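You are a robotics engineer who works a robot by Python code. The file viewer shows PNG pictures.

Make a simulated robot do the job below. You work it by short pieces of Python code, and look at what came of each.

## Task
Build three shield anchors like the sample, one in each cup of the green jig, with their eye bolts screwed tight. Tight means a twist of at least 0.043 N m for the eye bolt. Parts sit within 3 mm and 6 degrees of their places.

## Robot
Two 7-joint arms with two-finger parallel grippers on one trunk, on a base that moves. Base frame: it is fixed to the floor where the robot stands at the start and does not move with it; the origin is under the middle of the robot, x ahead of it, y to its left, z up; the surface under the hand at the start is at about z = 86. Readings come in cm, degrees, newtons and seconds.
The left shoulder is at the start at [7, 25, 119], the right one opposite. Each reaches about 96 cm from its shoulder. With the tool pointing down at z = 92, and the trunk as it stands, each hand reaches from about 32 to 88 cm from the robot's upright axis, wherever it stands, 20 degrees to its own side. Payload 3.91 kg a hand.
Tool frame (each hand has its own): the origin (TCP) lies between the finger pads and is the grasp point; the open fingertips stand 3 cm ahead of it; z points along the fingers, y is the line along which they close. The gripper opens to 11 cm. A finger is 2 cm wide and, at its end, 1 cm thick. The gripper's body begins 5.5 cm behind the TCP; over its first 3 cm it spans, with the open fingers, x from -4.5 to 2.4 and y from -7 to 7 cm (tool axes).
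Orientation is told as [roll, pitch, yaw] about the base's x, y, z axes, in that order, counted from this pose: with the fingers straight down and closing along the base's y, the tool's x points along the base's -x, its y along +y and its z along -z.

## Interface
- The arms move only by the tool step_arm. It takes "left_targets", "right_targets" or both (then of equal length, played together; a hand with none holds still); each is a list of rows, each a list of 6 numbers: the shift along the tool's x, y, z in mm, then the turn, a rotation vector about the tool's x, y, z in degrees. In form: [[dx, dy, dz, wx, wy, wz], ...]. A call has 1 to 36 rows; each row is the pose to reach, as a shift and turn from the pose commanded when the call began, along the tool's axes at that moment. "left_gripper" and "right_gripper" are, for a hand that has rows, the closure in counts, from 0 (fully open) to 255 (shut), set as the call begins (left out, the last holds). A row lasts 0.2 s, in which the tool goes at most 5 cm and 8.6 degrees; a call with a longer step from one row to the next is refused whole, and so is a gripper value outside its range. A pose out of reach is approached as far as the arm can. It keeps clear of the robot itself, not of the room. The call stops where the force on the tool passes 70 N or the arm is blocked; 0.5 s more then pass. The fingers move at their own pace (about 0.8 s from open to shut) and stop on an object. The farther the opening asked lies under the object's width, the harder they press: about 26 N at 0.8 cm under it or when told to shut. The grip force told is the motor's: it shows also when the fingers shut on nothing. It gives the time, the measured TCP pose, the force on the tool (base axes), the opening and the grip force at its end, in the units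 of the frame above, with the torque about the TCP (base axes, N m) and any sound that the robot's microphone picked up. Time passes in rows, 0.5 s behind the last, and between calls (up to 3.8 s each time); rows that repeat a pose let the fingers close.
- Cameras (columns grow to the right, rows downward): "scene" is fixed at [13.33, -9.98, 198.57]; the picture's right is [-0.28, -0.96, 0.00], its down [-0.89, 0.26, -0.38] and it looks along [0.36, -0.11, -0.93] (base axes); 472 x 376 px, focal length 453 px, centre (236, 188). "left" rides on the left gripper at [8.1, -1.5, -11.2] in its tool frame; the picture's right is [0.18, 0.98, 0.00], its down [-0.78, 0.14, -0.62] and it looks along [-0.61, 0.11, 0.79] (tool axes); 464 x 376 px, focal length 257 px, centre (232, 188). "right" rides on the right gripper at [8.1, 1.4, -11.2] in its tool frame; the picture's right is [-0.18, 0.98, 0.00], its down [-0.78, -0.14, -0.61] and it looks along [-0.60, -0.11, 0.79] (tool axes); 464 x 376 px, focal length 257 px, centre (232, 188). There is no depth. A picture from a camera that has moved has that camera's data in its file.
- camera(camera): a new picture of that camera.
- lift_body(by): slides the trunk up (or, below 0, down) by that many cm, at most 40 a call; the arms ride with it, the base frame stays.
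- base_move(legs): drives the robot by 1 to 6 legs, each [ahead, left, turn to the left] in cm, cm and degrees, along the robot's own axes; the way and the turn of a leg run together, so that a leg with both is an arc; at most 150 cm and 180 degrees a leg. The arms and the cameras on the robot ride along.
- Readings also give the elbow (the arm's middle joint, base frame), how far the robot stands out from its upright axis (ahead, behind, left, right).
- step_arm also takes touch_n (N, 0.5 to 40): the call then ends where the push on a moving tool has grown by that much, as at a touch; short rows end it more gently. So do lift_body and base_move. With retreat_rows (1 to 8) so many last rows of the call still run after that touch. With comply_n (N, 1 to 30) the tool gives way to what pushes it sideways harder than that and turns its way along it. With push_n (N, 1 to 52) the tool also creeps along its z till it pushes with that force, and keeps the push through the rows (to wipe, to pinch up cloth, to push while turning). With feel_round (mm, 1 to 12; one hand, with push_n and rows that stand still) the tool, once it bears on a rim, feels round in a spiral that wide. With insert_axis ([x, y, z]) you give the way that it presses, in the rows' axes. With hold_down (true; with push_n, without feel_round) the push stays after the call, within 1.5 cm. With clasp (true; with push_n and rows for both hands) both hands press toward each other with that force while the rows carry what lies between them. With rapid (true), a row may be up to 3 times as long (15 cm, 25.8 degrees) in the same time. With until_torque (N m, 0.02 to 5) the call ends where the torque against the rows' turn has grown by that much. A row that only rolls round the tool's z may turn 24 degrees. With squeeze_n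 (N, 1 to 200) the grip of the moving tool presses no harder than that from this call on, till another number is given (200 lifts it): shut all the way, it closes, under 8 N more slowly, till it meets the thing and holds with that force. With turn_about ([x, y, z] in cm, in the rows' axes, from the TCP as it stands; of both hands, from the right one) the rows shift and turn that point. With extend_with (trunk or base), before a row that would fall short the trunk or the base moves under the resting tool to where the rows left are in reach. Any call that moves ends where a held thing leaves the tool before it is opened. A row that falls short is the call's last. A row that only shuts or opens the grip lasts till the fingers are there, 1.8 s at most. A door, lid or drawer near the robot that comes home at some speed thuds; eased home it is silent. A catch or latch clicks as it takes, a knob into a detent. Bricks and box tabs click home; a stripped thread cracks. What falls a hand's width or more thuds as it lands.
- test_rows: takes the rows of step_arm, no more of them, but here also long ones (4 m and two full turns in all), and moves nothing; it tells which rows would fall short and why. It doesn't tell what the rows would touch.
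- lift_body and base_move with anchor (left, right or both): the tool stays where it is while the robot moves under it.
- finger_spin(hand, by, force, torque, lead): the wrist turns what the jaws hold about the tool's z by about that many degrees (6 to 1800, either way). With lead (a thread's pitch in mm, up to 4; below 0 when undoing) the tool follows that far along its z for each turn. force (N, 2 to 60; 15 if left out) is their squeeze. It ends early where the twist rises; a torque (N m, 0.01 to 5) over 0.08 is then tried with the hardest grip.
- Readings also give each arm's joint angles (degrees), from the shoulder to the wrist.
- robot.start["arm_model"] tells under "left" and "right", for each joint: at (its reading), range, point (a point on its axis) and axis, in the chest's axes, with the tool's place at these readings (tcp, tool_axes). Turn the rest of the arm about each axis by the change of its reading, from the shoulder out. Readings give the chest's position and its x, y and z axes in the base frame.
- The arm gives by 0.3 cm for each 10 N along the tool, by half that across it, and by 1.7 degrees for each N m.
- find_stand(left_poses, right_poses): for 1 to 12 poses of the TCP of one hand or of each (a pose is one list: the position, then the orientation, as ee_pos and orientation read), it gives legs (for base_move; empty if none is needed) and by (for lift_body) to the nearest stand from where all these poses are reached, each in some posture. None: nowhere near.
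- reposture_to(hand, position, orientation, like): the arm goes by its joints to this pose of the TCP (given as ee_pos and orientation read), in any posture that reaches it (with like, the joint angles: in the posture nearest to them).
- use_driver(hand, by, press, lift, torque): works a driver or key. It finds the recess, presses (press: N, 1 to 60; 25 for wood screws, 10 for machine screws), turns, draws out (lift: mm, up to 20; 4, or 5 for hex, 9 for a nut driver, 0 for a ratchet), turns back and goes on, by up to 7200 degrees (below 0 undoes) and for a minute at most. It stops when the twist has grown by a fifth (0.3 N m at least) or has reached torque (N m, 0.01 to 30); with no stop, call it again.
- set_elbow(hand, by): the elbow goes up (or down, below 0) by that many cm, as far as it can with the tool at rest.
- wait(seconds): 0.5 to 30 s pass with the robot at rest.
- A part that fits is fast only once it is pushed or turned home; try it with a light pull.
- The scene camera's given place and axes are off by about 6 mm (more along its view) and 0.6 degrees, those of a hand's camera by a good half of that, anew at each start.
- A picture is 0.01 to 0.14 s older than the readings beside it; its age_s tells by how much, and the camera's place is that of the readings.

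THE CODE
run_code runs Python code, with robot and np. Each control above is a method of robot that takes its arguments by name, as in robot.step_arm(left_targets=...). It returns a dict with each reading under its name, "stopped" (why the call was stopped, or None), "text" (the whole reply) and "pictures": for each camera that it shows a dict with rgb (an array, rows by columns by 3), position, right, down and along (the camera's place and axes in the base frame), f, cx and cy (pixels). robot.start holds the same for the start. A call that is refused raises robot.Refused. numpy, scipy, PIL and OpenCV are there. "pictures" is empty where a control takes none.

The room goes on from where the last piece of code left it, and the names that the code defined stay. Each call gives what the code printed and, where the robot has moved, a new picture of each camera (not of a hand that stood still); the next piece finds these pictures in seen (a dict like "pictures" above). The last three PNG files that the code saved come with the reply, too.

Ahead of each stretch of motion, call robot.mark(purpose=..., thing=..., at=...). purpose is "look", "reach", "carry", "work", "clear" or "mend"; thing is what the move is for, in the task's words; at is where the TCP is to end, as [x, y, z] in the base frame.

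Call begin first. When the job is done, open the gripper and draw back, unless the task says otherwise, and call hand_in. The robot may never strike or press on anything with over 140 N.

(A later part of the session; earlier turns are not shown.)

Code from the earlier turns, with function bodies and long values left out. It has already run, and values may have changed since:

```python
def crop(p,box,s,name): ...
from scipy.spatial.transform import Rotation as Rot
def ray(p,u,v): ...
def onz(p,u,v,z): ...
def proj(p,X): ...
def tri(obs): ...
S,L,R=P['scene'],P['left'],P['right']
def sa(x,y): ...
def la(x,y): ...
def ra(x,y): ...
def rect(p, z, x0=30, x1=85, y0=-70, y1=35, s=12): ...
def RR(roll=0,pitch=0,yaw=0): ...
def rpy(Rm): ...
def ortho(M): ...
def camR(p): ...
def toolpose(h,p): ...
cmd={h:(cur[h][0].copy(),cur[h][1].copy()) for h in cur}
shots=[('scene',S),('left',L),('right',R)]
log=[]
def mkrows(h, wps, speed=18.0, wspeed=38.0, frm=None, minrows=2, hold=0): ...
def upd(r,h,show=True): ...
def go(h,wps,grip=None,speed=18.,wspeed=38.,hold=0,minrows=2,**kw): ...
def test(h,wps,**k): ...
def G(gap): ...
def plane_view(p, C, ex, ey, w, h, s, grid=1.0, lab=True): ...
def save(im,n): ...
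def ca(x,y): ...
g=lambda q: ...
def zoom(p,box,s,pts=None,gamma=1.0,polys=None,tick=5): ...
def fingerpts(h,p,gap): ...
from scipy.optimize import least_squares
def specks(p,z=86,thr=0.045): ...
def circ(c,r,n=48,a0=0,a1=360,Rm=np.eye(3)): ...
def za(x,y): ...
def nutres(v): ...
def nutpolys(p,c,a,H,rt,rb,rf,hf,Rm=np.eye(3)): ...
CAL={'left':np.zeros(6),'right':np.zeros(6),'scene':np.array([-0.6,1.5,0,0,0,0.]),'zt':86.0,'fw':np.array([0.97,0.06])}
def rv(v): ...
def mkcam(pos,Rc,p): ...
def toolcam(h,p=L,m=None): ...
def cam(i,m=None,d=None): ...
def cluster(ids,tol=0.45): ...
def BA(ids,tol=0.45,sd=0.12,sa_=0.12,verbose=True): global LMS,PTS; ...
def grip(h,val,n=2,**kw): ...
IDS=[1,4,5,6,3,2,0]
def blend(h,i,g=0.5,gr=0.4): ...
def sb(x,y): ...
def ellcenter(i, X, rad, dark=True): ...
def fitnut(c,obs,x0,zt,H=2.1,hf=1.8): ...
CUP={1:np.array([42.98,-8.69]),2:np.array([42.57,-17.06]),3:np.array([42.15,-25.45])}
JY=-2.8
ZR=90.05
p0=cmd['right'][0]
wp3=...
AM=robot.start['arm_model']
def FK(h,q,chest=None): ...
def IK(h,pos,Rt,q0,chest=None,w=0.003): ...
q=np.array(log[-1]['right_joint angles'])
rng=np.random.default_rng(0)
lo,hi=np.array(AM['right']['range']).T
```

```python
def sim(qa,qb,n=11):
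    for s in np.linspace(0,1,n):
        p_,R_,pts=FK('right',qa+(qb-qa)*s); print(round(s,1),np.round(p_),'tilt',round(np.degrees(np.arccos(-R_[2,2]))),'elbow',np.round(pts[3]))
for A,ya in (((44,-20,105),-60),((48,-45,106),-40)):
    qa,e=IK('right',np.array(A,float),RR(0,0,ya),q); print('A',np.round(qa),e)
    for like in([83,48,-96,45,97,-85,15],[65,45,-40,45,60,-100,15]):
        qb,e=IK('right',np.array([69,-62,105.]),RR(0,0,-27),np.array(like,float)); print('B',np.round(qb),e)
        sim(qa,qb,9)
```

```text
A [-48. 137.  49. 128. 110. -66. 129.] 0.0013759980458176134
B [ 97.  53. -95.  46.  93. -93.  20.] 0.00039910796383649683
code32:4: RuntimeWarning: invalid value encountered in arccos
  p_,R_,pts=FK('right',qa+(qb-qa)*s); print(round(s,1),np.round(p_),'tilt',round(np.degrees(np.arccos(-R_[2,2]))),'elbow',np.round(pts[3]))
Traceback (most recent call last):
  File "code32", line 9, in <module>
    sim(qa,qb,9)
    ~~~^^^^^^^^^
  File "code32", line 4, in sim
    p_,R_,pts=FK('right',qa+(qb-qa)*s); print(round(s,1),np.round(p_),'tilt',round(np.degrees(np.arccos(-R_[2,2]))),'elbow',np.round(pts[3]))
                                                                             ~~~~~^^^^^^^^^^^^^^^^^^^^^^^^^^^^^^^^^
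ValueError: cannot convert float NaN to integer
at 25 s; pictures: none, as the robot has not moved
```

```python
def sim(qa,qb,n=11):
    for s in np.linspace(0,1,n):
        p_,R_,pts=FK('right',qa+(qb-qa)*s); print(round(s,1),np.round(p_),'tilt',round(np.degrees(np.arccos(np.clip(-R_[2,2],-1,1)))),'elbow',np.round(pts[3]))
for A,ya in (((44,-20,105),-60),((48,-45,106),-40)):
    qa,e=IK('right',np.array(A,float),RR(0,0,ya),q); print('A',np.round(qa),e)
    for like in([83,48,-96,45,97,-85,15],[65,45,-40,45,60,-100,15]):
        qb,e=IK('right',np.array([69,-62,105.]),RR(0,0,-27),np.array(like,float)); print('B',np.round(qb),e)
        sim(qa,qb,7)
```

```text
A [-48. 137.  49. 128. 110. -66. 129.] 0.0013759980458176134
B [ 97.  53. -95.  46.  93. -93.  20.] 0.00039910796383649683
0.0 [ 44. -20. 105.] tilt 0 elbow [ 30. -51. 138.]
0.2 [ 52. -40. 112.] tilt 11 elbow [ 17. -58. 139.]
0.3 [ 50. -59. 113.] tilt 14 elbow [  9. -63. 132.]
0.5 [ 49. -68. 105.] tilt 14 elbow [  8. -65. 122.]
0.7 [ 53. -68.  96.] tilt 16 elbow [ 14. -64. 115.]
0.8 [ 61. -64.  95.] tilt 13 elbow [ 24. -61. 114.]
1.0 [ 69. -62. 105.] tilt 0 elbow [ 33. -55. 122.]
B [  75.   47.  -42.   46.   56. -108.   16.] 0.00041625121376886103
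0.0 [ 44. -20. 105.] tilt 0 elbow [ 30. -51. 138.]
0.2 [ 54. -39. 115.] tilt 18 elbow [ 18. -58. 138.]
0.3 [ 53. -59. 120.] tilt 25 elbow [ 10. -63. 131.]
0.5 [ 50. -72. 115.] tilt 22 elbow [  9. -65. 121.]
0.7 [ 52. -75. 106.] tilt 15 elbow [ 14. -64. 113.]
0.8 [ 60. -70. 101.] tilt 8 elbow [ 24. -60. 109.]
1.0 [ 69. -62. 105.] tilt 0 elbow [ 35. -53. 114.]
A [-41. 105.  43. 113. 101. -87.  72.] 0.0033536658780069224
B [ 97.  53. -95.  46.  93. -93.  20.] 0.00039910796383649683
0.0 [ 48. -45. 106.] tilt 0 elbow [ 16. -63. 127.]
0.2 [ 47. -56. 105.] tilt 4 elbow [ 10. -64. 123.]
0.3 [ 47. -63. 100.] tilt 11 elbow [  9. -65. 117.]
0.5 [ 50. -64.  94.] tilt 17 elbow [ 13. -64. 112.]
0.7 [ 56. -62.  91.] tilt 18 elbow [ 19. -62. 111.]
0.8 [ 63. -60.  94.] tilt 13 elbow [ 27. -59. 114.]
1.0 [ 69. -62. 105.] tilt 0 elbow [ 33. -55. 122.]
B [  75.   47.  -42.   46.   56. -108.   16.] 0.00041625121376886103
0.0 [ 48. -45. 106.] tilt 0 elbow [ 16. -63. 127.]
0.2 [ 49. -58. 108.] tilt 7 elbow [ 10. -65. 123.]
0.3 [ 48. -67. 106.] tilt 9 elbow [  9. -65. 117.]
0.5 [ 49. -71. 101.] tilt 9 elbow [ 12. -64. 111.]
0.7 [ 54. -70.  97.] tilt 9 elbow [ 18. -61. 107.]
0.8 [ 62. -67.  98.] tilt 7 elbow [ 27. -58. 108.]
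1.0 [ 69. -62. 105.] tilt 0 elbow [ 35. -53. 114.]
at 25 s; pictures: none, as the robot has not moved
```

```python
A=np.array([45,-26,108.]); B=np.array([68.5,-62,108.])
qa,e=IK('right',A,RR(0,0,-52),q); qb,e2=IK('right',B,RR(0,0,-27),np.array([85,50,-65,46,72,-103,18.])); print(np.round(qa),np.round(qb),e,e2); sim(qa,qb,7)
robot.mark(purpose="reach",thing="third red cone nut",at=[70.1,-62.8,94])
r=go('right',[((p0[0]+0.2,p0[1]-0.5,96.5),RR(0,0,-62)),(A,RR(0,0,-52))],grip=G(4.6),speed=20)
try:
    r=robot.reposture_to(hand='right',position=B.tolist(),orientation=[0,0,-27],like=[float(v) for v in qb])
    cmd['right']=(B.copy(),RR(0,0,-27)); upd(r,'right'); print(r['text'])
except robot.Refused as ex: print('refused',ex)
```

```text
[-43. 127.  48. 126. 111. -74. 111.] [  86.   52.  -64.   46.   72. -105.   19.] 0.002036602097532063 7.708974926976405e-05
0.0 [ 45. -26. 108.] tilt 0 elbow [ 25. -56. 137.]
0.2 [ 51. -44. 115.] tilt 11 elbow [ 15. -61. 135.]
0.3 [ 50. -59. 115.] tilt 15 elbow [  9. -64. 128.]
0.5 [ 50. -69. 109.] tilt 14 elbow [  9. -65. 119.]
0.7 [ 54. -70. 102.] tilt 13 elbow [ 15. -64. 113.]
0.8 [ 61. -66. 101.] tilt 9 elbow [ 24. -60. 112.]
1.0 [ 69. -62. 108.] tilt 0 elbow [ 33. -55. 118.]
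#17 t=27.2 right cam-pose [ 44.87 -26.23 107.89] [ 1.00e-02  1.80e-01 -5.23e+01] read [45.09, -26.18, 107.88] [0.2, 0.2, -52.2] err [-0.13 -0.23 -0.11] F [-0.2, 0.0, 0.2] T [-0.01, 0.0, -0.02] gap 4.66 gf 0.1 stop None
    ["right joints allow a turn about the tool's z of: [70.0, -280.0]"]
#18 t=33.2 right cam-pose [ 68.53 -61.99 107.95] [ 1.700e-01 -2.000e-02 -2.715e+01] read [68.46, -62.01, 107.91] [0.3, 0.1, -27.2] err [ 0.03  0.01 -0.05] F [0.2, 0.4, 0.4] T [0.03, -0.01, 0.01] gap 4.66 gf 0.0 stop None
time: 33.2
left_ee_pos: [44.75, 6.15, 97.49]
left_orientation: [0.1, 0.0, 87.4]
left_force: [-0.7, 0.2, 0.2]
left_ft_torque: [-0.01, -0.01, -0.01]
left_finger_gap: 3.45
left_grasp_force: 0.1
left_joint angles: [81.3, 29.6, -84.2, 120.4, -96.0, 95.0, -2.6]
left_elbow: [42.18, 43.03, 113.55]
right_ee_pos: [68.46, -62.01, 107.91]
right_orientation: [0.3, 0.1, -27.2]
right_force: [0.2, 0.4, 0.4]
right_ft_torque: [0.03, -0.01, 0.01]
right_finger_gap: 4.66
right_grasp_force: 0.0
right_joint angles: [85.6, 52.5, -62.4, 48.8, 71.7, -105.7, 20.3]
right_elbow: [32.72, -55.48, 117.8]
trunk travel left (down, up): [-62.5, 31.5]
robot x, y, heading: [0.06, 0.17, -0.1]
stands out: [73.3, 29.0, 49.8, 68.1]
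chest position: [0.38, -0.18, 118.93]
chest axes: [[1.0, 0.0001, -0.0042], [0.0, 1.0, 0.0014], [0.0042, -0.0014, 1.0]]
at 33 s; pictures: scene, right
```

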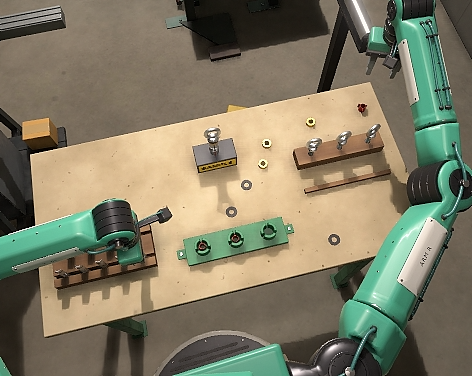

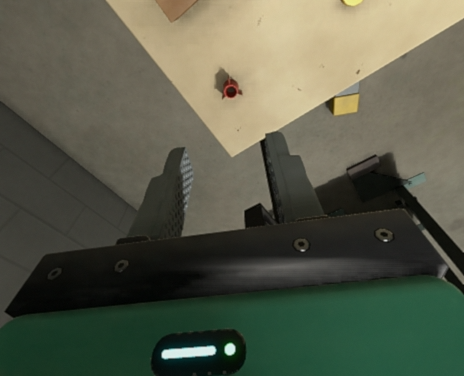

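```python
IDS+=[17,18]; BA(IDS,verbose=2); c=cam(18)
save(zoom(c,(212,68,252,108),20,gamma=.7),'a.png')
print(test('right',[((70.1,-62.8,90.1),RR(0,0,-27))]))
save(zoom(cam(17),(0,0,464,230),3,tick=20),'b.png')
```

```text
cost 225.1 n 397 LM 66
left [-0.1  -0.05  0.01 -0.05  0.16 -0.14] +- [0.04 0.02 0.04 0.07 0.1  0.08]
right [-0.23  0.18  0.37 -0.39  0.16  0.07] +- [0.04 0.03 0.04 0.08 0.13 0.08]
scene [-0.43  0.14  0.2   0.77  0.12 -0.06] +- [0.39 0.33 0.27 0.16 0.2  0.08]
zt 85.98 0.07 fw [0.966 0.08 ]
  17 right 12 [ 0.06  0.04  0.03  0.03 -0.03 -0.03]
  18 right 5 [-0.09 -0.03 -0.03 -0.02  0.04  0.  ]
every row is in reach
at 33 s; pictures: scene, a.png, b.png
```

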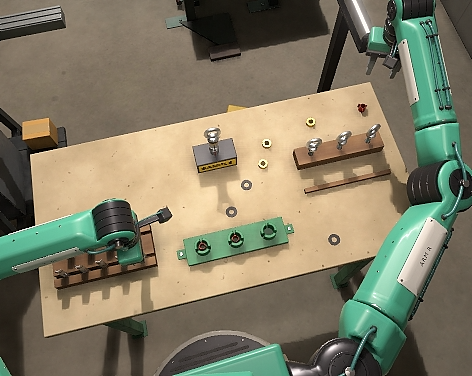

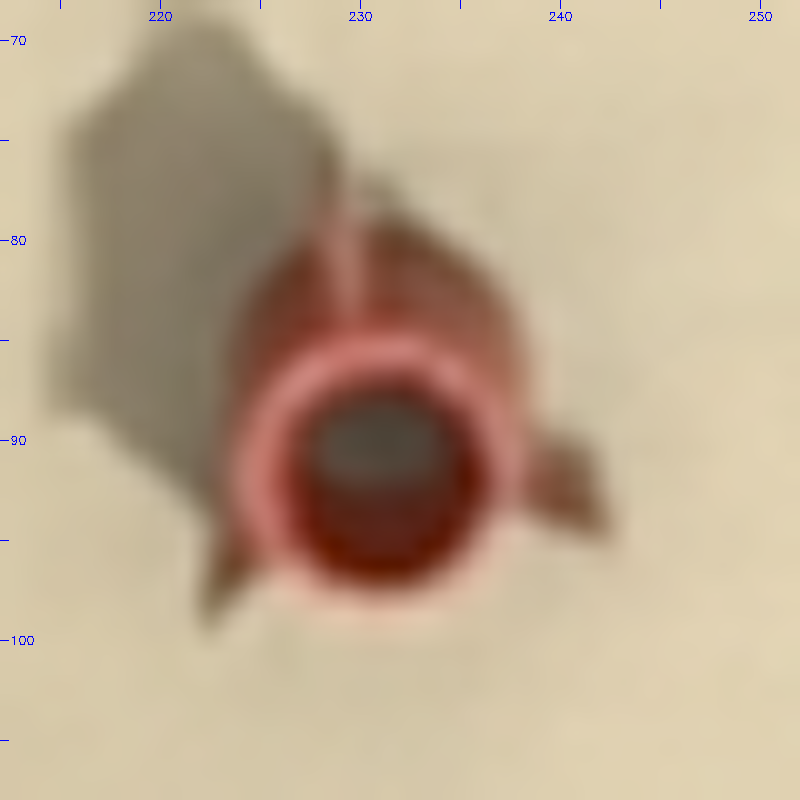

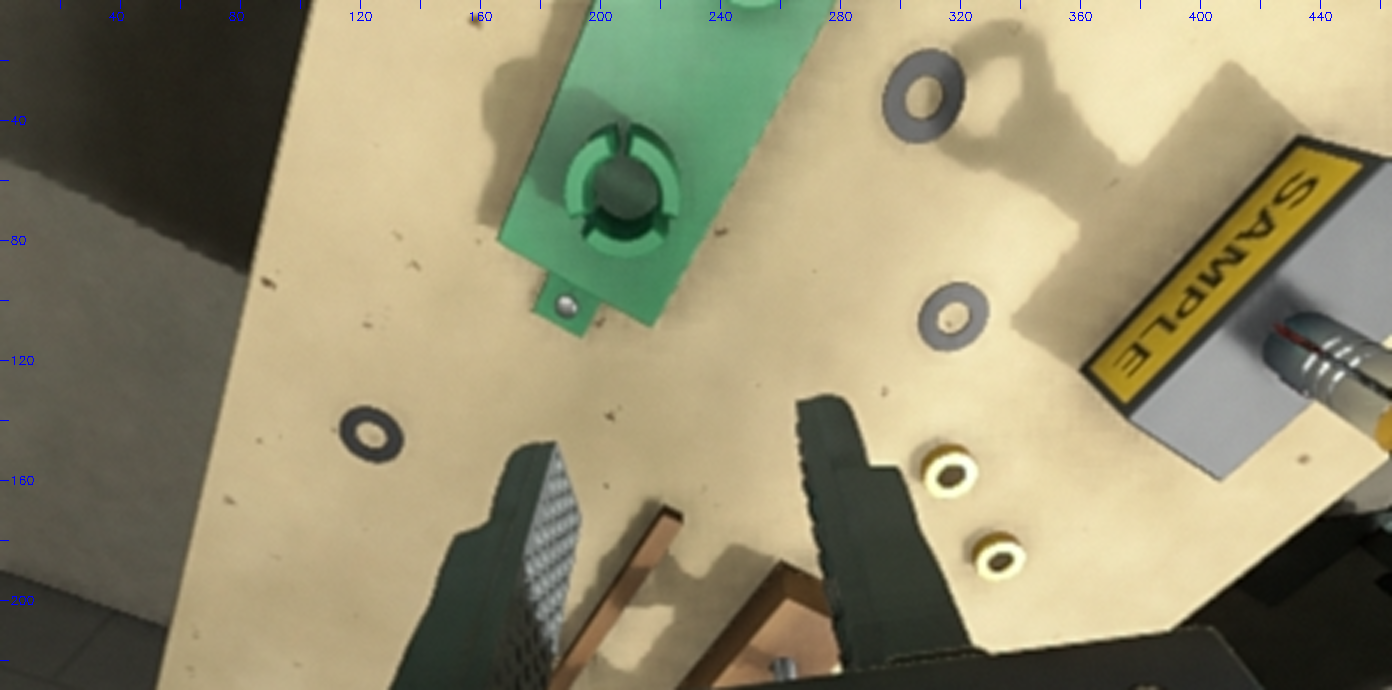

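```python
zt=CAL['zt']
nx,e=fitnut(c,[('top',0,231.0,91.8),('fb',1,228.2,74.8),('fb',0,241.7,89.8),('ft',0,242.7,95.3),('ft',2,222.2,99.7)],[70,-62.6,34],zt,1.9,1.87); print(nx,e)
blend('right',18,0.7,0.5)
psi=nx[2]-60; tgt=np.array([nx[0]+0.3*np.cos(np.radians(psi)),nx[1]+0.3*np.sin(np.radians(psi)),zt+1.1+3])
robot.mark(purpose="reach",thing="third red cone nut",at=tgt.round(1).tolist())
r=go('right',[(tgt+[0,0,4],RR(0,0,psi)),(tgt,RR(0,0,psi))],speed=14); IDS.append(len(shots)-1); i=len(shots)-1
BA(IDS,verbose=1); c=cam(i); print(c['tool'][0],tgt)
save(zoom(c,(180,90,290,190),9,gamma=.7,polys=nutpolys(c,[nx[0],nx[1],zt],nx[2],1.9,.81,.97,1.44,1.87)),'a.png')
```

```text
[ 69.7881031  -62.67631683  35.45666739] [-0.  -0.2 -0.  -0.1  0.2  0.4 -0.1 -0.2  0.   0.2]
#19 t=35.6 right cam-pose [ 70.27 -62.84  90.14] [ -0.14   0.23 -24.71] read [70.15, -62.87, 90.22] [-0.2, 0.3, -24.7] err [ 0.21 -0.04  0.06] F [0.2, 0.2, 0.4] T [0.0, 0.02, -0.01] gap 4.66 gf 0.0 stop None
    ["right joints allow a turn about the tool's z of: [160.0, -180.0]"]
cost 231.5 n 403 LM 66
left [-0.1  -0.05  0.01 -0.05  0.16 -0.15] +- [0.04 0.02 0.04 0.07 0.1  0.07]
right [-0.22  0.18  0.37 -0.39  0.13  0.06] +- [0.04 0.03 0.04 0.08 0.13 0.07]
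scene [-0.5   0.16  0.22  0.76  0.09 -0.04] +- [0.38 0.33 0.26 0.16 0.2  0.08]
zt 85.98 0.06 fw [0.966 0.08 ]
  19 right 3 [-0.07  0.04 -0.01 -0.03  0.    0.04]
[ 70.19777931 -62.80401976  90.12916525] [ 70.06099731 -62.80093123  90.08382123]
at 36 s; pictures: scene, right, a.png
```

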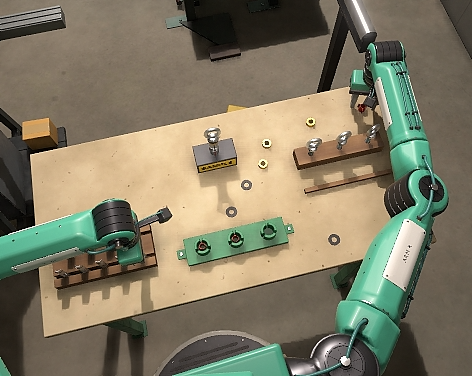

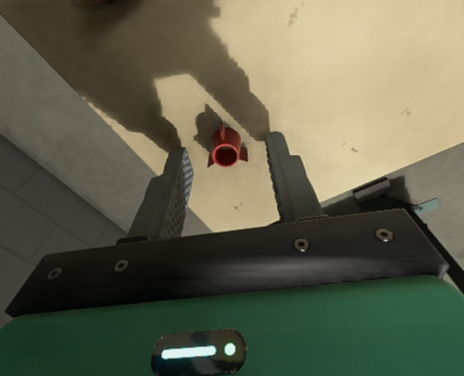

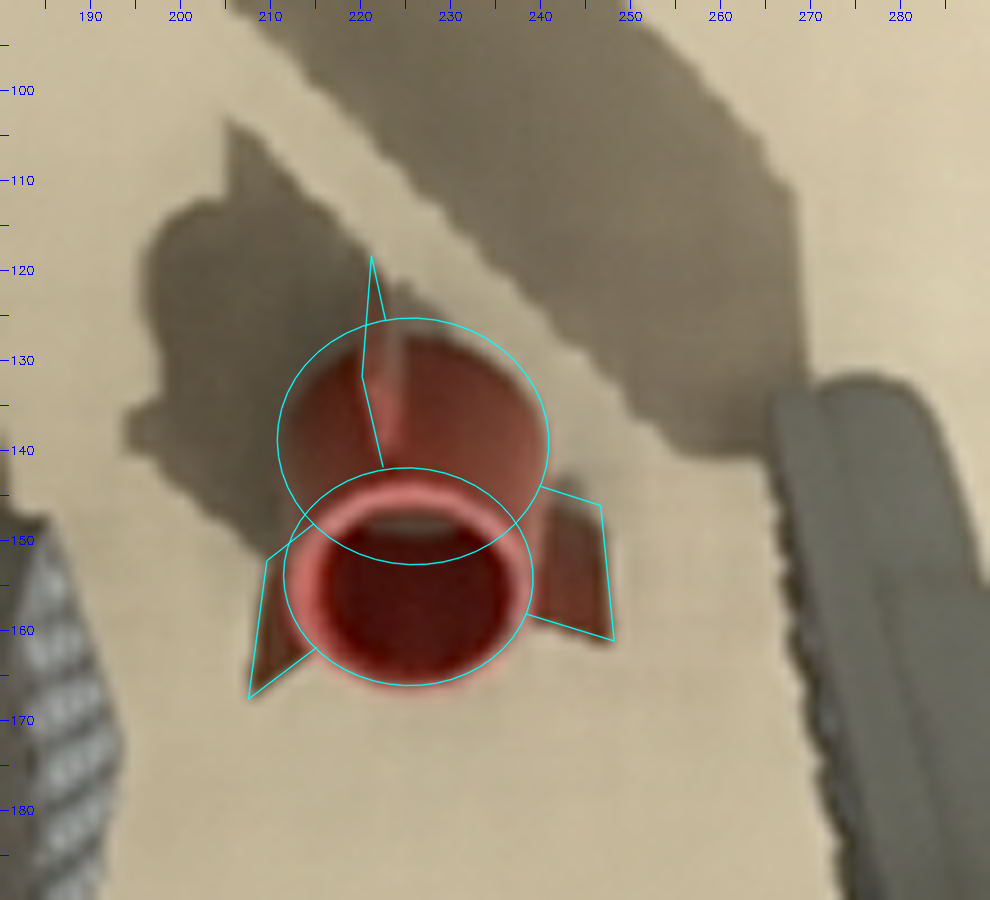

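```python
print(log[-1]['right_elbow'],log[-1]['right_joint angles'])
r=grip('right',255,n=1,squeeze_n=12); i=len(shots)-1; IDS.append(i)
blend('right',19)
t,Rt=cam(19)['tool']; off=Rt.T@(np.array([nx[0],nx[1],CAL['zt']])-t); print(off); off[1]=0; off[0]-=0.04
Rp=RR(0,0,JY-60)
tgt=np.array([*CUP[3],ZR+0.7])-Rp@off
p0=cmd['right'][0]
w=[((p0[0]-0.3,p0[1]+0.2,97.0),RR(0,0,-27)),((66,-57,103.8),RR(0,0,-34)),((53,-40,103.5),RR(0,0,-50)),((43.5,-27.3,97.3),RR(0,0,-61)),(tgt,Rp)]
tt=test('right',w,speed=20); print(tt)
if abs(r['right_finger_gap']-2.46)<0.1 and tt.startswith('every'):
    robot.mark(purpose="carry",thing="third red cone nut",at=tgt.round(1).tolist())
    r=go('right',w,speed=20,hold=1); print(r['right_elbow'],r['right_joint angles'])
    i=len(shots)-1; IDS.append(i); BA(IDS,verbose=1); c=cam(i); print(c['tool'][0],tgt)
    save(zoom(c,(170,70,300,190),8,gamma=.7,polys=[proj(c,circ([*CUP[3],ZR],r_)) for r_ in(1.96,1.39)]),'a.png')
```

```text
[33.82, -53.33, 111.05] [71.6, 48.0, -62.7, 39.4, 72.0, -88.9, 13.4]
#20 t=37.4 right cam-pose [ 70.06 -62.87  90.18] [  0.12   0.1  -24.36] read [70.09, -62.9, 90.31] [0.2, 0.2, -24.4] err [ 0.   -0.07  0.1 ] F [-0.4, -0.2, 0.9] T [-0.04, 0.02, -0.03] gap 2.48 gf 10.1 stop None
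[ 0.41004951 -0.04230777  4.15565464]
every row is in reach
#21 t=41.9 right cam-pose [ 42.21 -25.74  94.57] [ 1.200e-01 -1.000e-02 -6.256e+01] read [42.28, -25.82, 94.74] [0.1, 0.1, -62.5] err [-0.11  0.04 -0.34] F [-0.5, -0.1, -0.8] T [-0.04, -0.03, 0.01] gap 2.48 gf 9.8 stop None
    ["right joints allow a turn about the tool's z of: [40.0, -300.0]"]
[25.74, -59.06, 108.99] [60.1, 60.4, -65.4, 131.8, 77.8, -97.8, 129.9]
cost 243.9 n 429 LM 68
left [-0.1  -0.05  0.02 -0.05  0.15 -0.14] +- [0.04 0.02 0.04 0.07 0.1  0.07]
right [-0.22  0.18  0.37 -0.38  0.13  0.07] +- [0.04 0.03 0.04 0.08 0.12 0.07]
scene [-0.5   0.18  0.21  0.75  0.09 -0.06] +- [0.38 0.33 0.25 0.15 0.2  0.07]
zt 85.97 0.06 fw [0.966 0.079]
  21 right 9 [ 0.   -0.06  0.11 -0.03  0.04  0.06]
[ 42.21071886 -25.80189162  94.67375402] [ 42.31914886 -25.77912809  94.90565464]
at 42 s; pictures: scene, right, a.png
```

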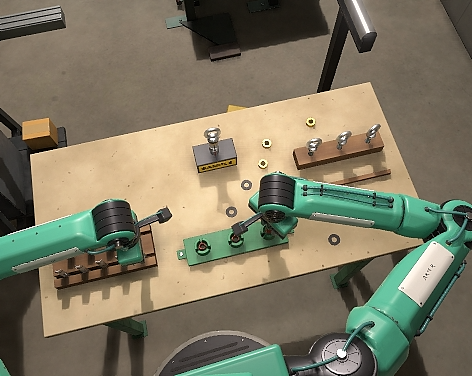

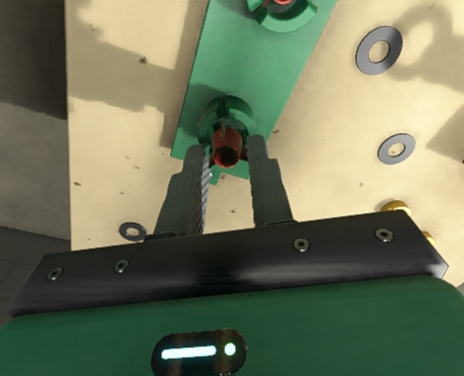

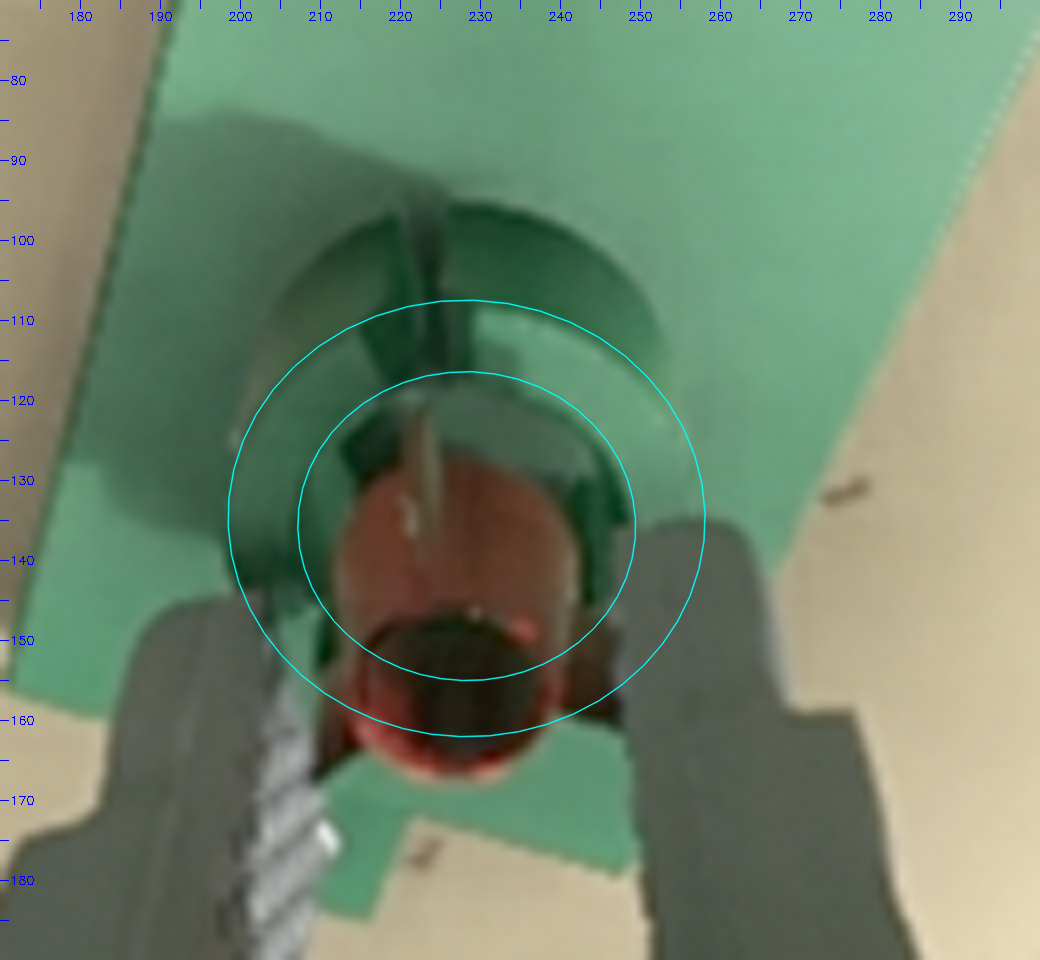

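```python
blend('right',21,0.7)
tgt=np.array([*CUP[3],0])-Rp@off; tgt[2]=ZR+3.15
robot.mark(purpose="carry",thing="third red cone nut",at=tgt.round(1).tolist())
r=go('right',[(tgt,Rp)],speed=2.5,touch_n=4); IDS.append(len(shots)-1)
if not r['stopped']:
    robot.mark(purpose="clear",thing="third red cone nut",at=tgt.round(1).tolist())
    r=grip('right',G(3.8),n=1); IDS.append(len(shots)-1)
i=len(shots)-1; BA(IDS,verbose=2); c=cam(i); print(c['tool'][0],tgt)
save(np.hstack([zoom(c,(185,85,275,185),7,gamma=.6),zoom(c,(185,85,275,185),7,gamma=.6,polys=[proj(c,circ([*CUP[3],ZR],r_)) for r_ in(1.96,1.39)]+nutpolys(c,[*CUP[3],87.55],JY,1.9,.81,.97,1.44,1.87))]),'a.png')
print({k:np.round(PTS[k],2) for k in('r1','r2','r3','w1','w2')})
```

```text
#22 t=43.3 right cam-pose [ 42.28 -25.7   93.39] [ 1.600e-01  3.000e-02 -6.259e+01] read [42.28, -25.78, 93.39] [0.1, 0.1, -62.5] err [-0.04  0.08  0.19] F [-0.2, -0.6, -0.3] T [-0.04, 0.03, -0.03] gap 2.48 gf 9.4 stop None
    ["right joints allow a turn about the tool's z of: [40.0, -300.0]"]
#23 t=43.9 right cam-pose [ 42.2  -25.75  93.26] [  0.07   0.16 -62.41] read [42.34, -25.72, 93.37] [0.1, 0.1, -62.5] err [-0.12  0.03  0.06] F [-0.8, 0.3, -0.3] T [-0.03, 0.0, -0.01] gap 3.78 gf 0.1 stop None
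cost 272.5 n 463 LM 69
left [-0.1  -0.04  0.02 -0.04  0.14 -0.14] +- [0.04 0.02 0.04 0.07 0.1  0.07]
right [-0.22  0.18  0.38 -0.36  0.11  0.07] +- [0.04 0.03 0.04 0.08 0.11 0.07]
scene [-0.49  0.2   0.2   0.74  0.09 -0.07] +- [0.38 0.32 0.25 0.15 0.2  0.07]
zt 85.96 0.06 fw [0.966 0.079]
  22 right 10 [-0.04 -0.06 -0.02 -0.08  0.1   0.02]
  23 right 8 [-0.01  0.01  0.04  0.03 -0.02  0.04]
[ 42.19033076 -25.74091021  93.29281409] [ 42.31914886 -25.77912809  93.2       ]
{'r1': array([ 61.32, -30.33,  86.83]), 'r2': array([ 66.85, -33.19,  86.88]), 'r3': array([ 69.86, -47.22,  86.85]), 'w1': array([ 50.7 , -18.31,  86.05]), 'w2': array([ 56.86, -24.3 ,  86.13])}
at 44 s; pictures: scene, right, a.png
```

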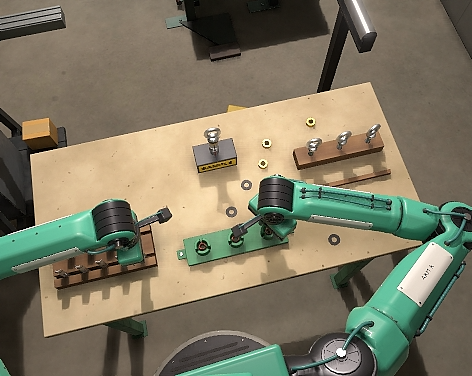

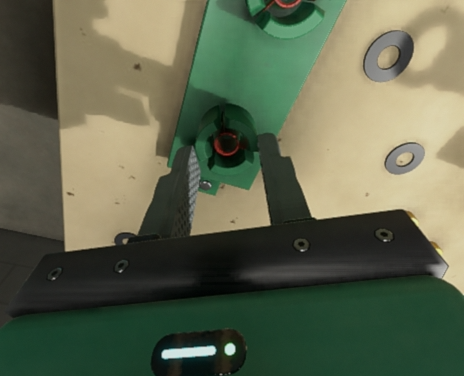

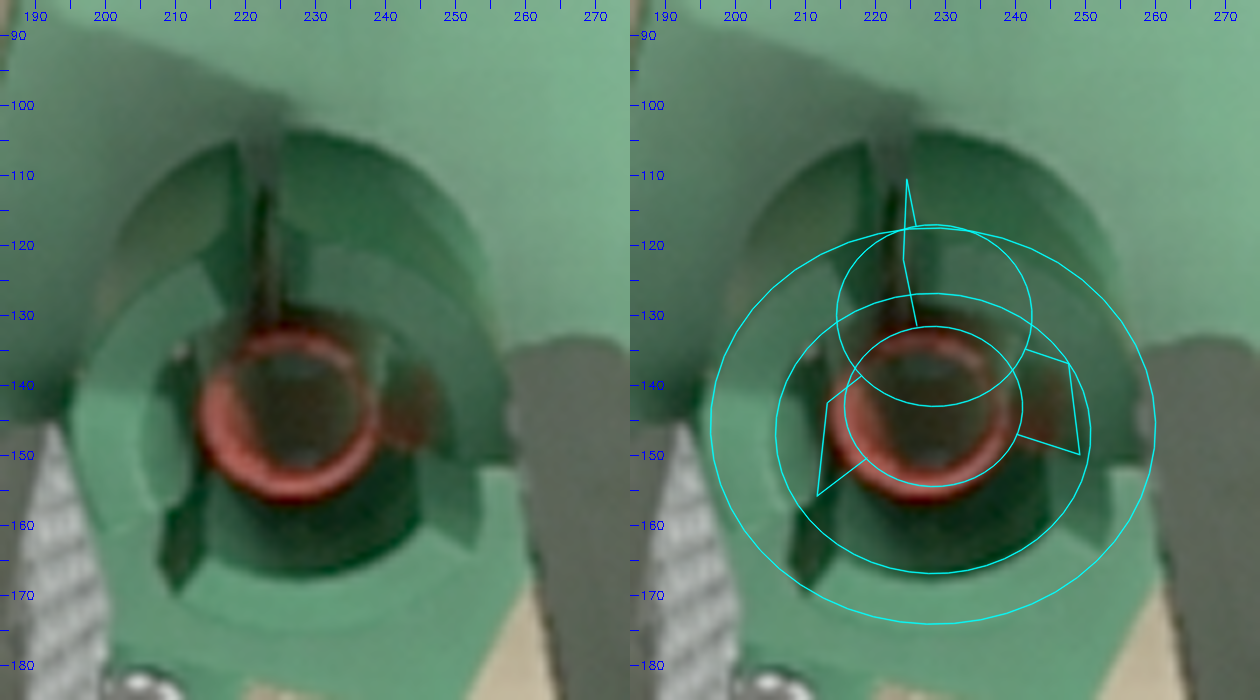

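```python
blend('right',23); p0=cmd['right'][0]
tgt=np.array([69.86,-47.22,92.6])
w=[((p0[0]+0.6,p0[1]-0.4,96.3),RR(0,0,-62)),((55,-34.5,102.5),RR(0,0,-54)),((66.5,-44,101),RR(0,0,-47)),((69.7,-47.0,96),RR(0,0,-45)),(tgt,RR(0,0,-45))]
tt=test('right',w+[(tgt-[0,0,3.5],RR(0,0,-45))],speed=20); print(tt)
if tt.startswith('every'):
    robot.mark(purpose="reach",thing="first yellow collar",at=tgt.tolist())
    r=go('right',w,speed=20,grip=G(4.2)); print(r['right_elbow'],r['right_joint angles'])
    i=len(shots)-1; IDS.append(i); BA(IDS,verbose=1); c=cam(i); print(c['tool'][0],tgt)
    save(zoom(c,(190,90,270,170),11,gamma=.8),'a.png')
c=cam(10)
save(np.hstack([zoom(c,(210,90,255,165),12,gamma=.9),zoom(c,(125,110,170,185),12,gamma=.9)]),'b.png')
```

```text
every row is in reach
#24 t=47.3 right cam-pose [ 69.84 -47.36  92.9 ] [-1.100e-01 -4.000e-02 -4.529e+01] read [69.85, -47.5, 92.94] [-0.1, -0.2, -45.4] err [-0.02 -0.14  0.3 ] F [-0.6, 0.4, -0.3] T [0.01, -0.02, 0.0] gap 4.16 gf 0.1 stop None
    ["right joints allow a turn about the tool's z of: [110.0, -230.0]"]
[33.09, -53.98, 110.43] [70.4, 49.5, -65.4, 66.5, 74.5, -93.3, 59.2]
cost 275.2 n 471 LM 70
left [-0.1  -0.05  0.02 -0.04  0.16 -0.15] +- [0.03 0.02 0.04 0.07 0.09 0.07]
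right [-0.22  0.18  0.38 -0.36  0.1   0.06] +- [0.04 0.03 0.04 0.07 0.11 0.07]
scene [-0.45  0.22  0.19  0.73  0.11 -0.06] +- [0.37 0.32 0.25 0.15 0.19 0.07]
zt 85.97 0.06 fw [0.966 0.078]
  24 right 4 [ 0.03 -0.06 -0.04 -0.01 -0.01 -0.01]
[ 69.86535477 -47.41816646  92.85700548] [ 69.86 -47.22  92.6 ]
at 47 s; pictures: scene, right, a.png, b.png
```

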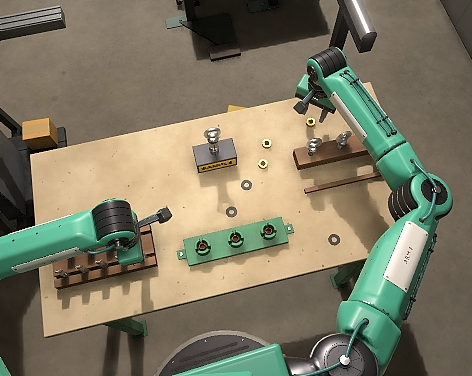

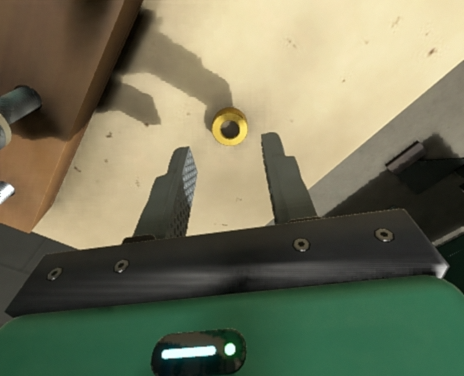

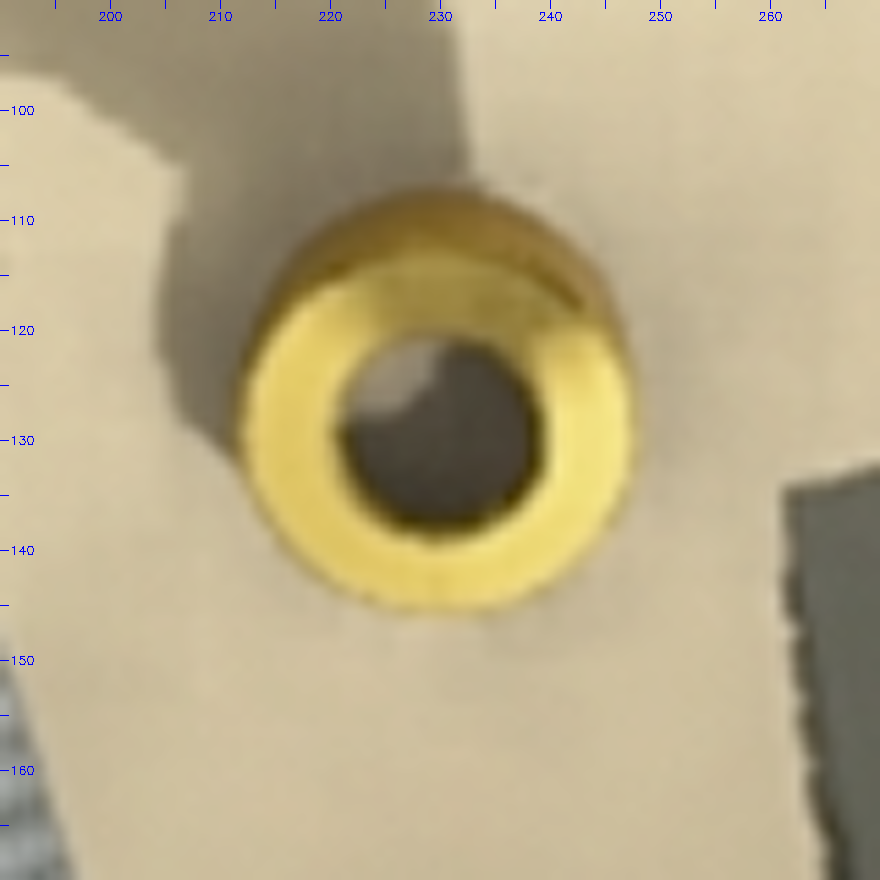

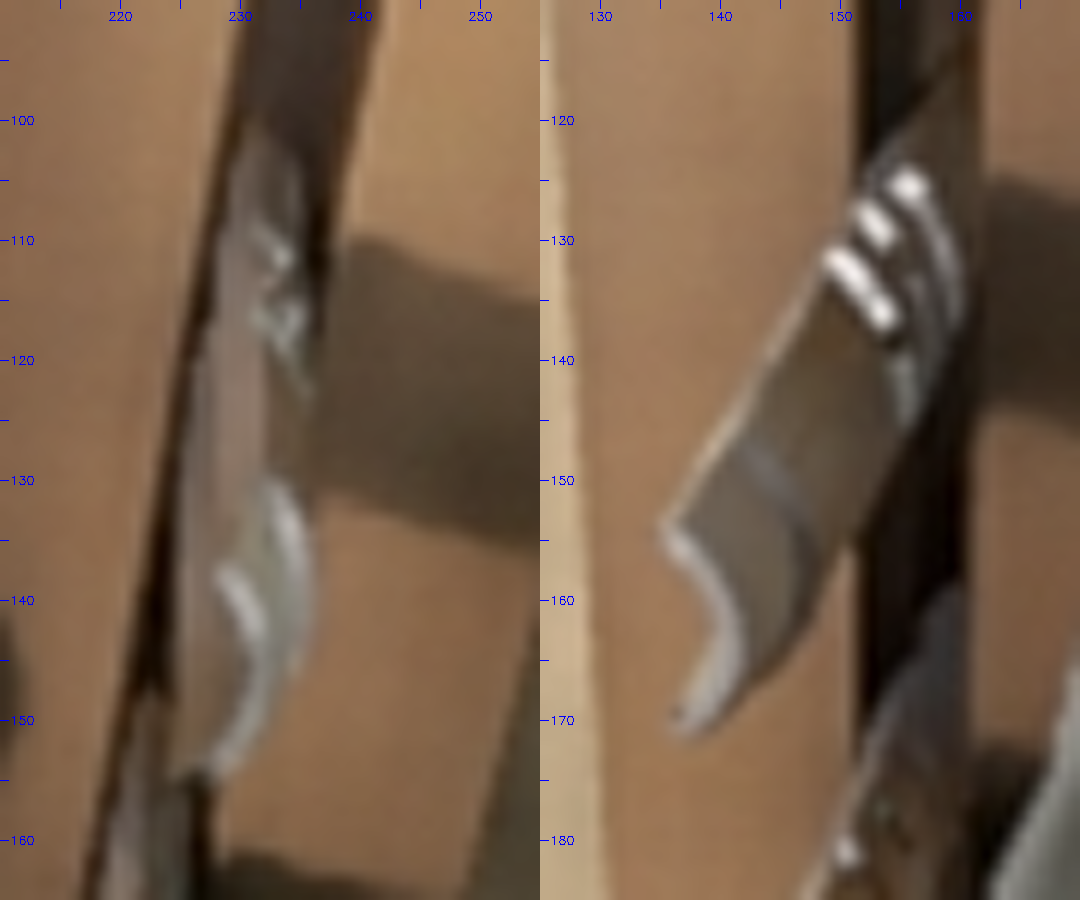

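```python
c1,c10=cam(1),cam(10)
for a,b in [((228.3,137.3),(309.7,43.9)),((227.5,154.6),(322.3,46.7)),((136,153.5),(307.7,102.3)),((136.7,171.2),(318.7,104.8)),((231.3,146),(316.8,40.8)),((141,163),(314,100))]:
    X,e=tri([(c10,*a),(c1,*b)]); print(np.round(X,2),e)
for n,a,b in [('groove bottom',(232.3,75.2),(281.5,31.8)),('groove top',(232,80),(282.3,33.3)),('corner',(269.3,87),(290,5))]:
    X,e=tri([(c10,*a),(c1,*b)]); print(n,np.round(X,2),e)
save(np.hstack([plane_view(c10,[44.9,6,93.4],[0,-1,0],[1,0,0],4,4,120,grid=.5),plane_view(c10,[51,8.1,93.4],[0,-1,0],[1,0,0],4,4,120,grid=.5),plane_view(c1,[44.9,6,93.4],[0,-1,0],[1,0,0],4,4,120,grid=.5)]),'a.png')
save(np.hstack([plane_view(cam(k),[44,3,91],[0,-1,0],[0,0,1],12,10,50) for k in (4,7)]),'b.png')
save(zoom(c10,(115,45,280,230),6,gamma=.9),'c.png')
```

```text
[45.08  5.42 93.65] [array([-0.4,  0.2]), array([-0.1, -0.3])]
[45.03  6.87 93.45] [array([-1.5,  0.8]), array([-0.3, -1.1])]
[51.21  7.61 93.37] [array([-0.6, -0.1]), array([ 0.1, -0.3])]
[51.25  9.04 93.45] [array([-0.4, -0. ]), array([ 0.1, -0.2])]
[44.74  6.23 93.2 ] [array([ 0.2, -0.1]), array([0. , 0.1])]
[50.78  8.16 93.64] [array([0.3, 0. ]), array([-0.1,  0.2])]
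groove bottom [45.09  3.31 86.94] [array([-0.3,  0.5]), array([-0.3, -0.3])]
groove top [45.11  3.18 88.67] [array([ 0., -0.]), array([0., 0.])]
corner [42.25  3.22 88.83] [array([ 0.3, -0.5]), array([0.3, 0.3])]
at 47 s; pictures: a.png, b.png, c.png
```

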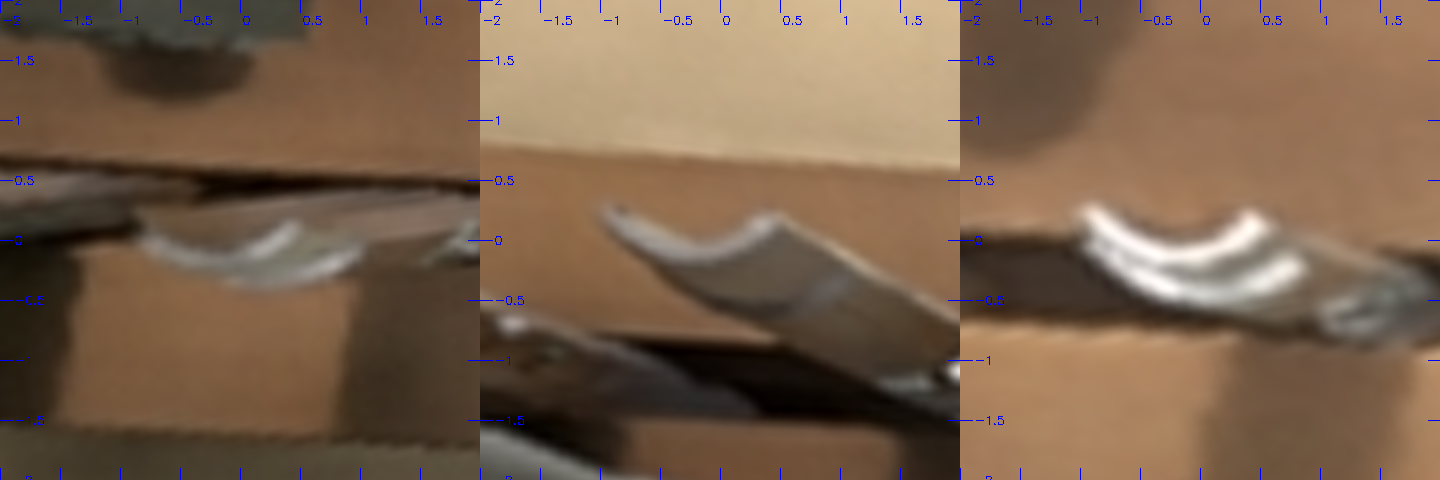

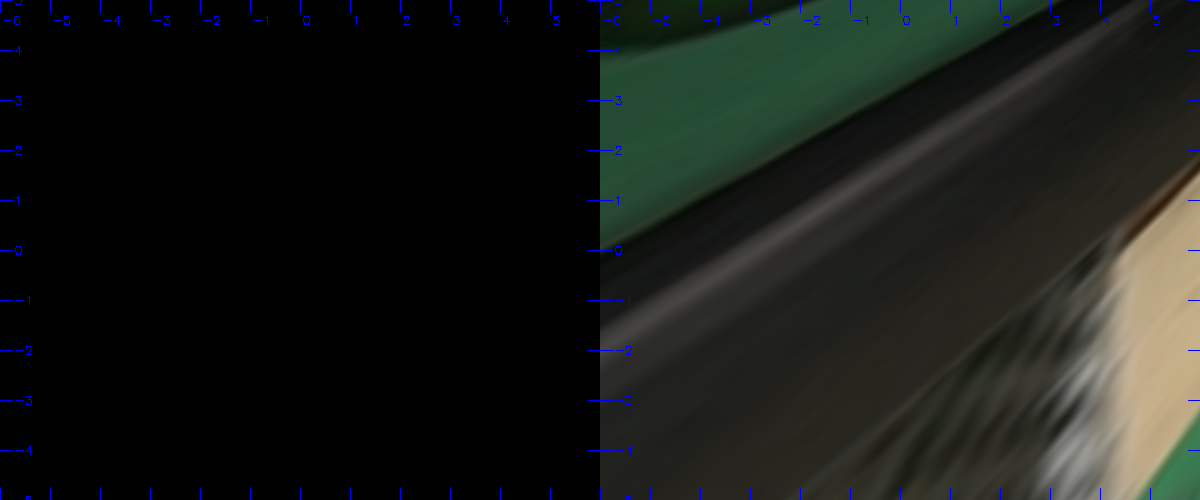

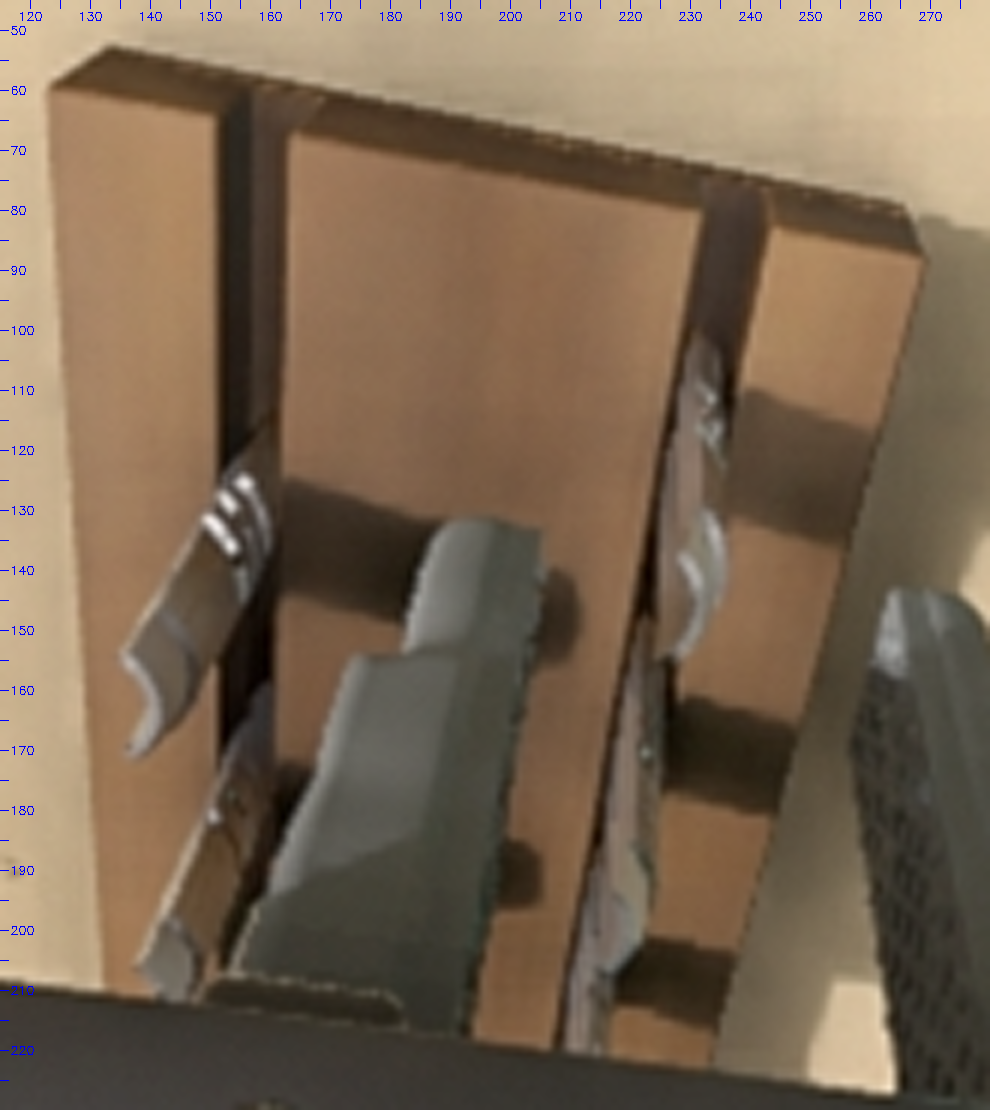

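```python
c3,c17=cam(3),cam(17)
print({k:np.round(PTS[k],2) for k in('btl','btr','ftr')})
for x,y in((66.3,-18.5),):
    ims=[]
    for c in (c3,c17):
        C=np.array([x,y,95]); d=C-c['position']; d[2]=0; d/=np.linalg.norm(d)
        ims.append(plane_view(c,C,[d[1],-d[0],0],[0,0,1],5,10,100,grid=.5))
save(np.hstack(ims),'a.png')
def samp(c,x,y): return [proj(c,circ([x,y,z],r_)) for z,r_ in((90.95,1.2),(96.95,1.3),(98.0,1.3),(98.25,1.5))]
save(np.hstack([zoom(c3,(190,110,260,225),9,polys=samp(c3,66.3,-18.5)),zoom(c17,(405,80,464,195),9,polys=samp(c17,66.3,-18.5))]),'b.png')
```

```text
{'btl': array([ 69.44, -13.05,  91.02]), 'btr': array([ 69.03, -23.72,  90.99]), 'ftr': array([ 63.43, -23.6 ,  90.81])}
at 47 s; pictures: a.png, b.png
```

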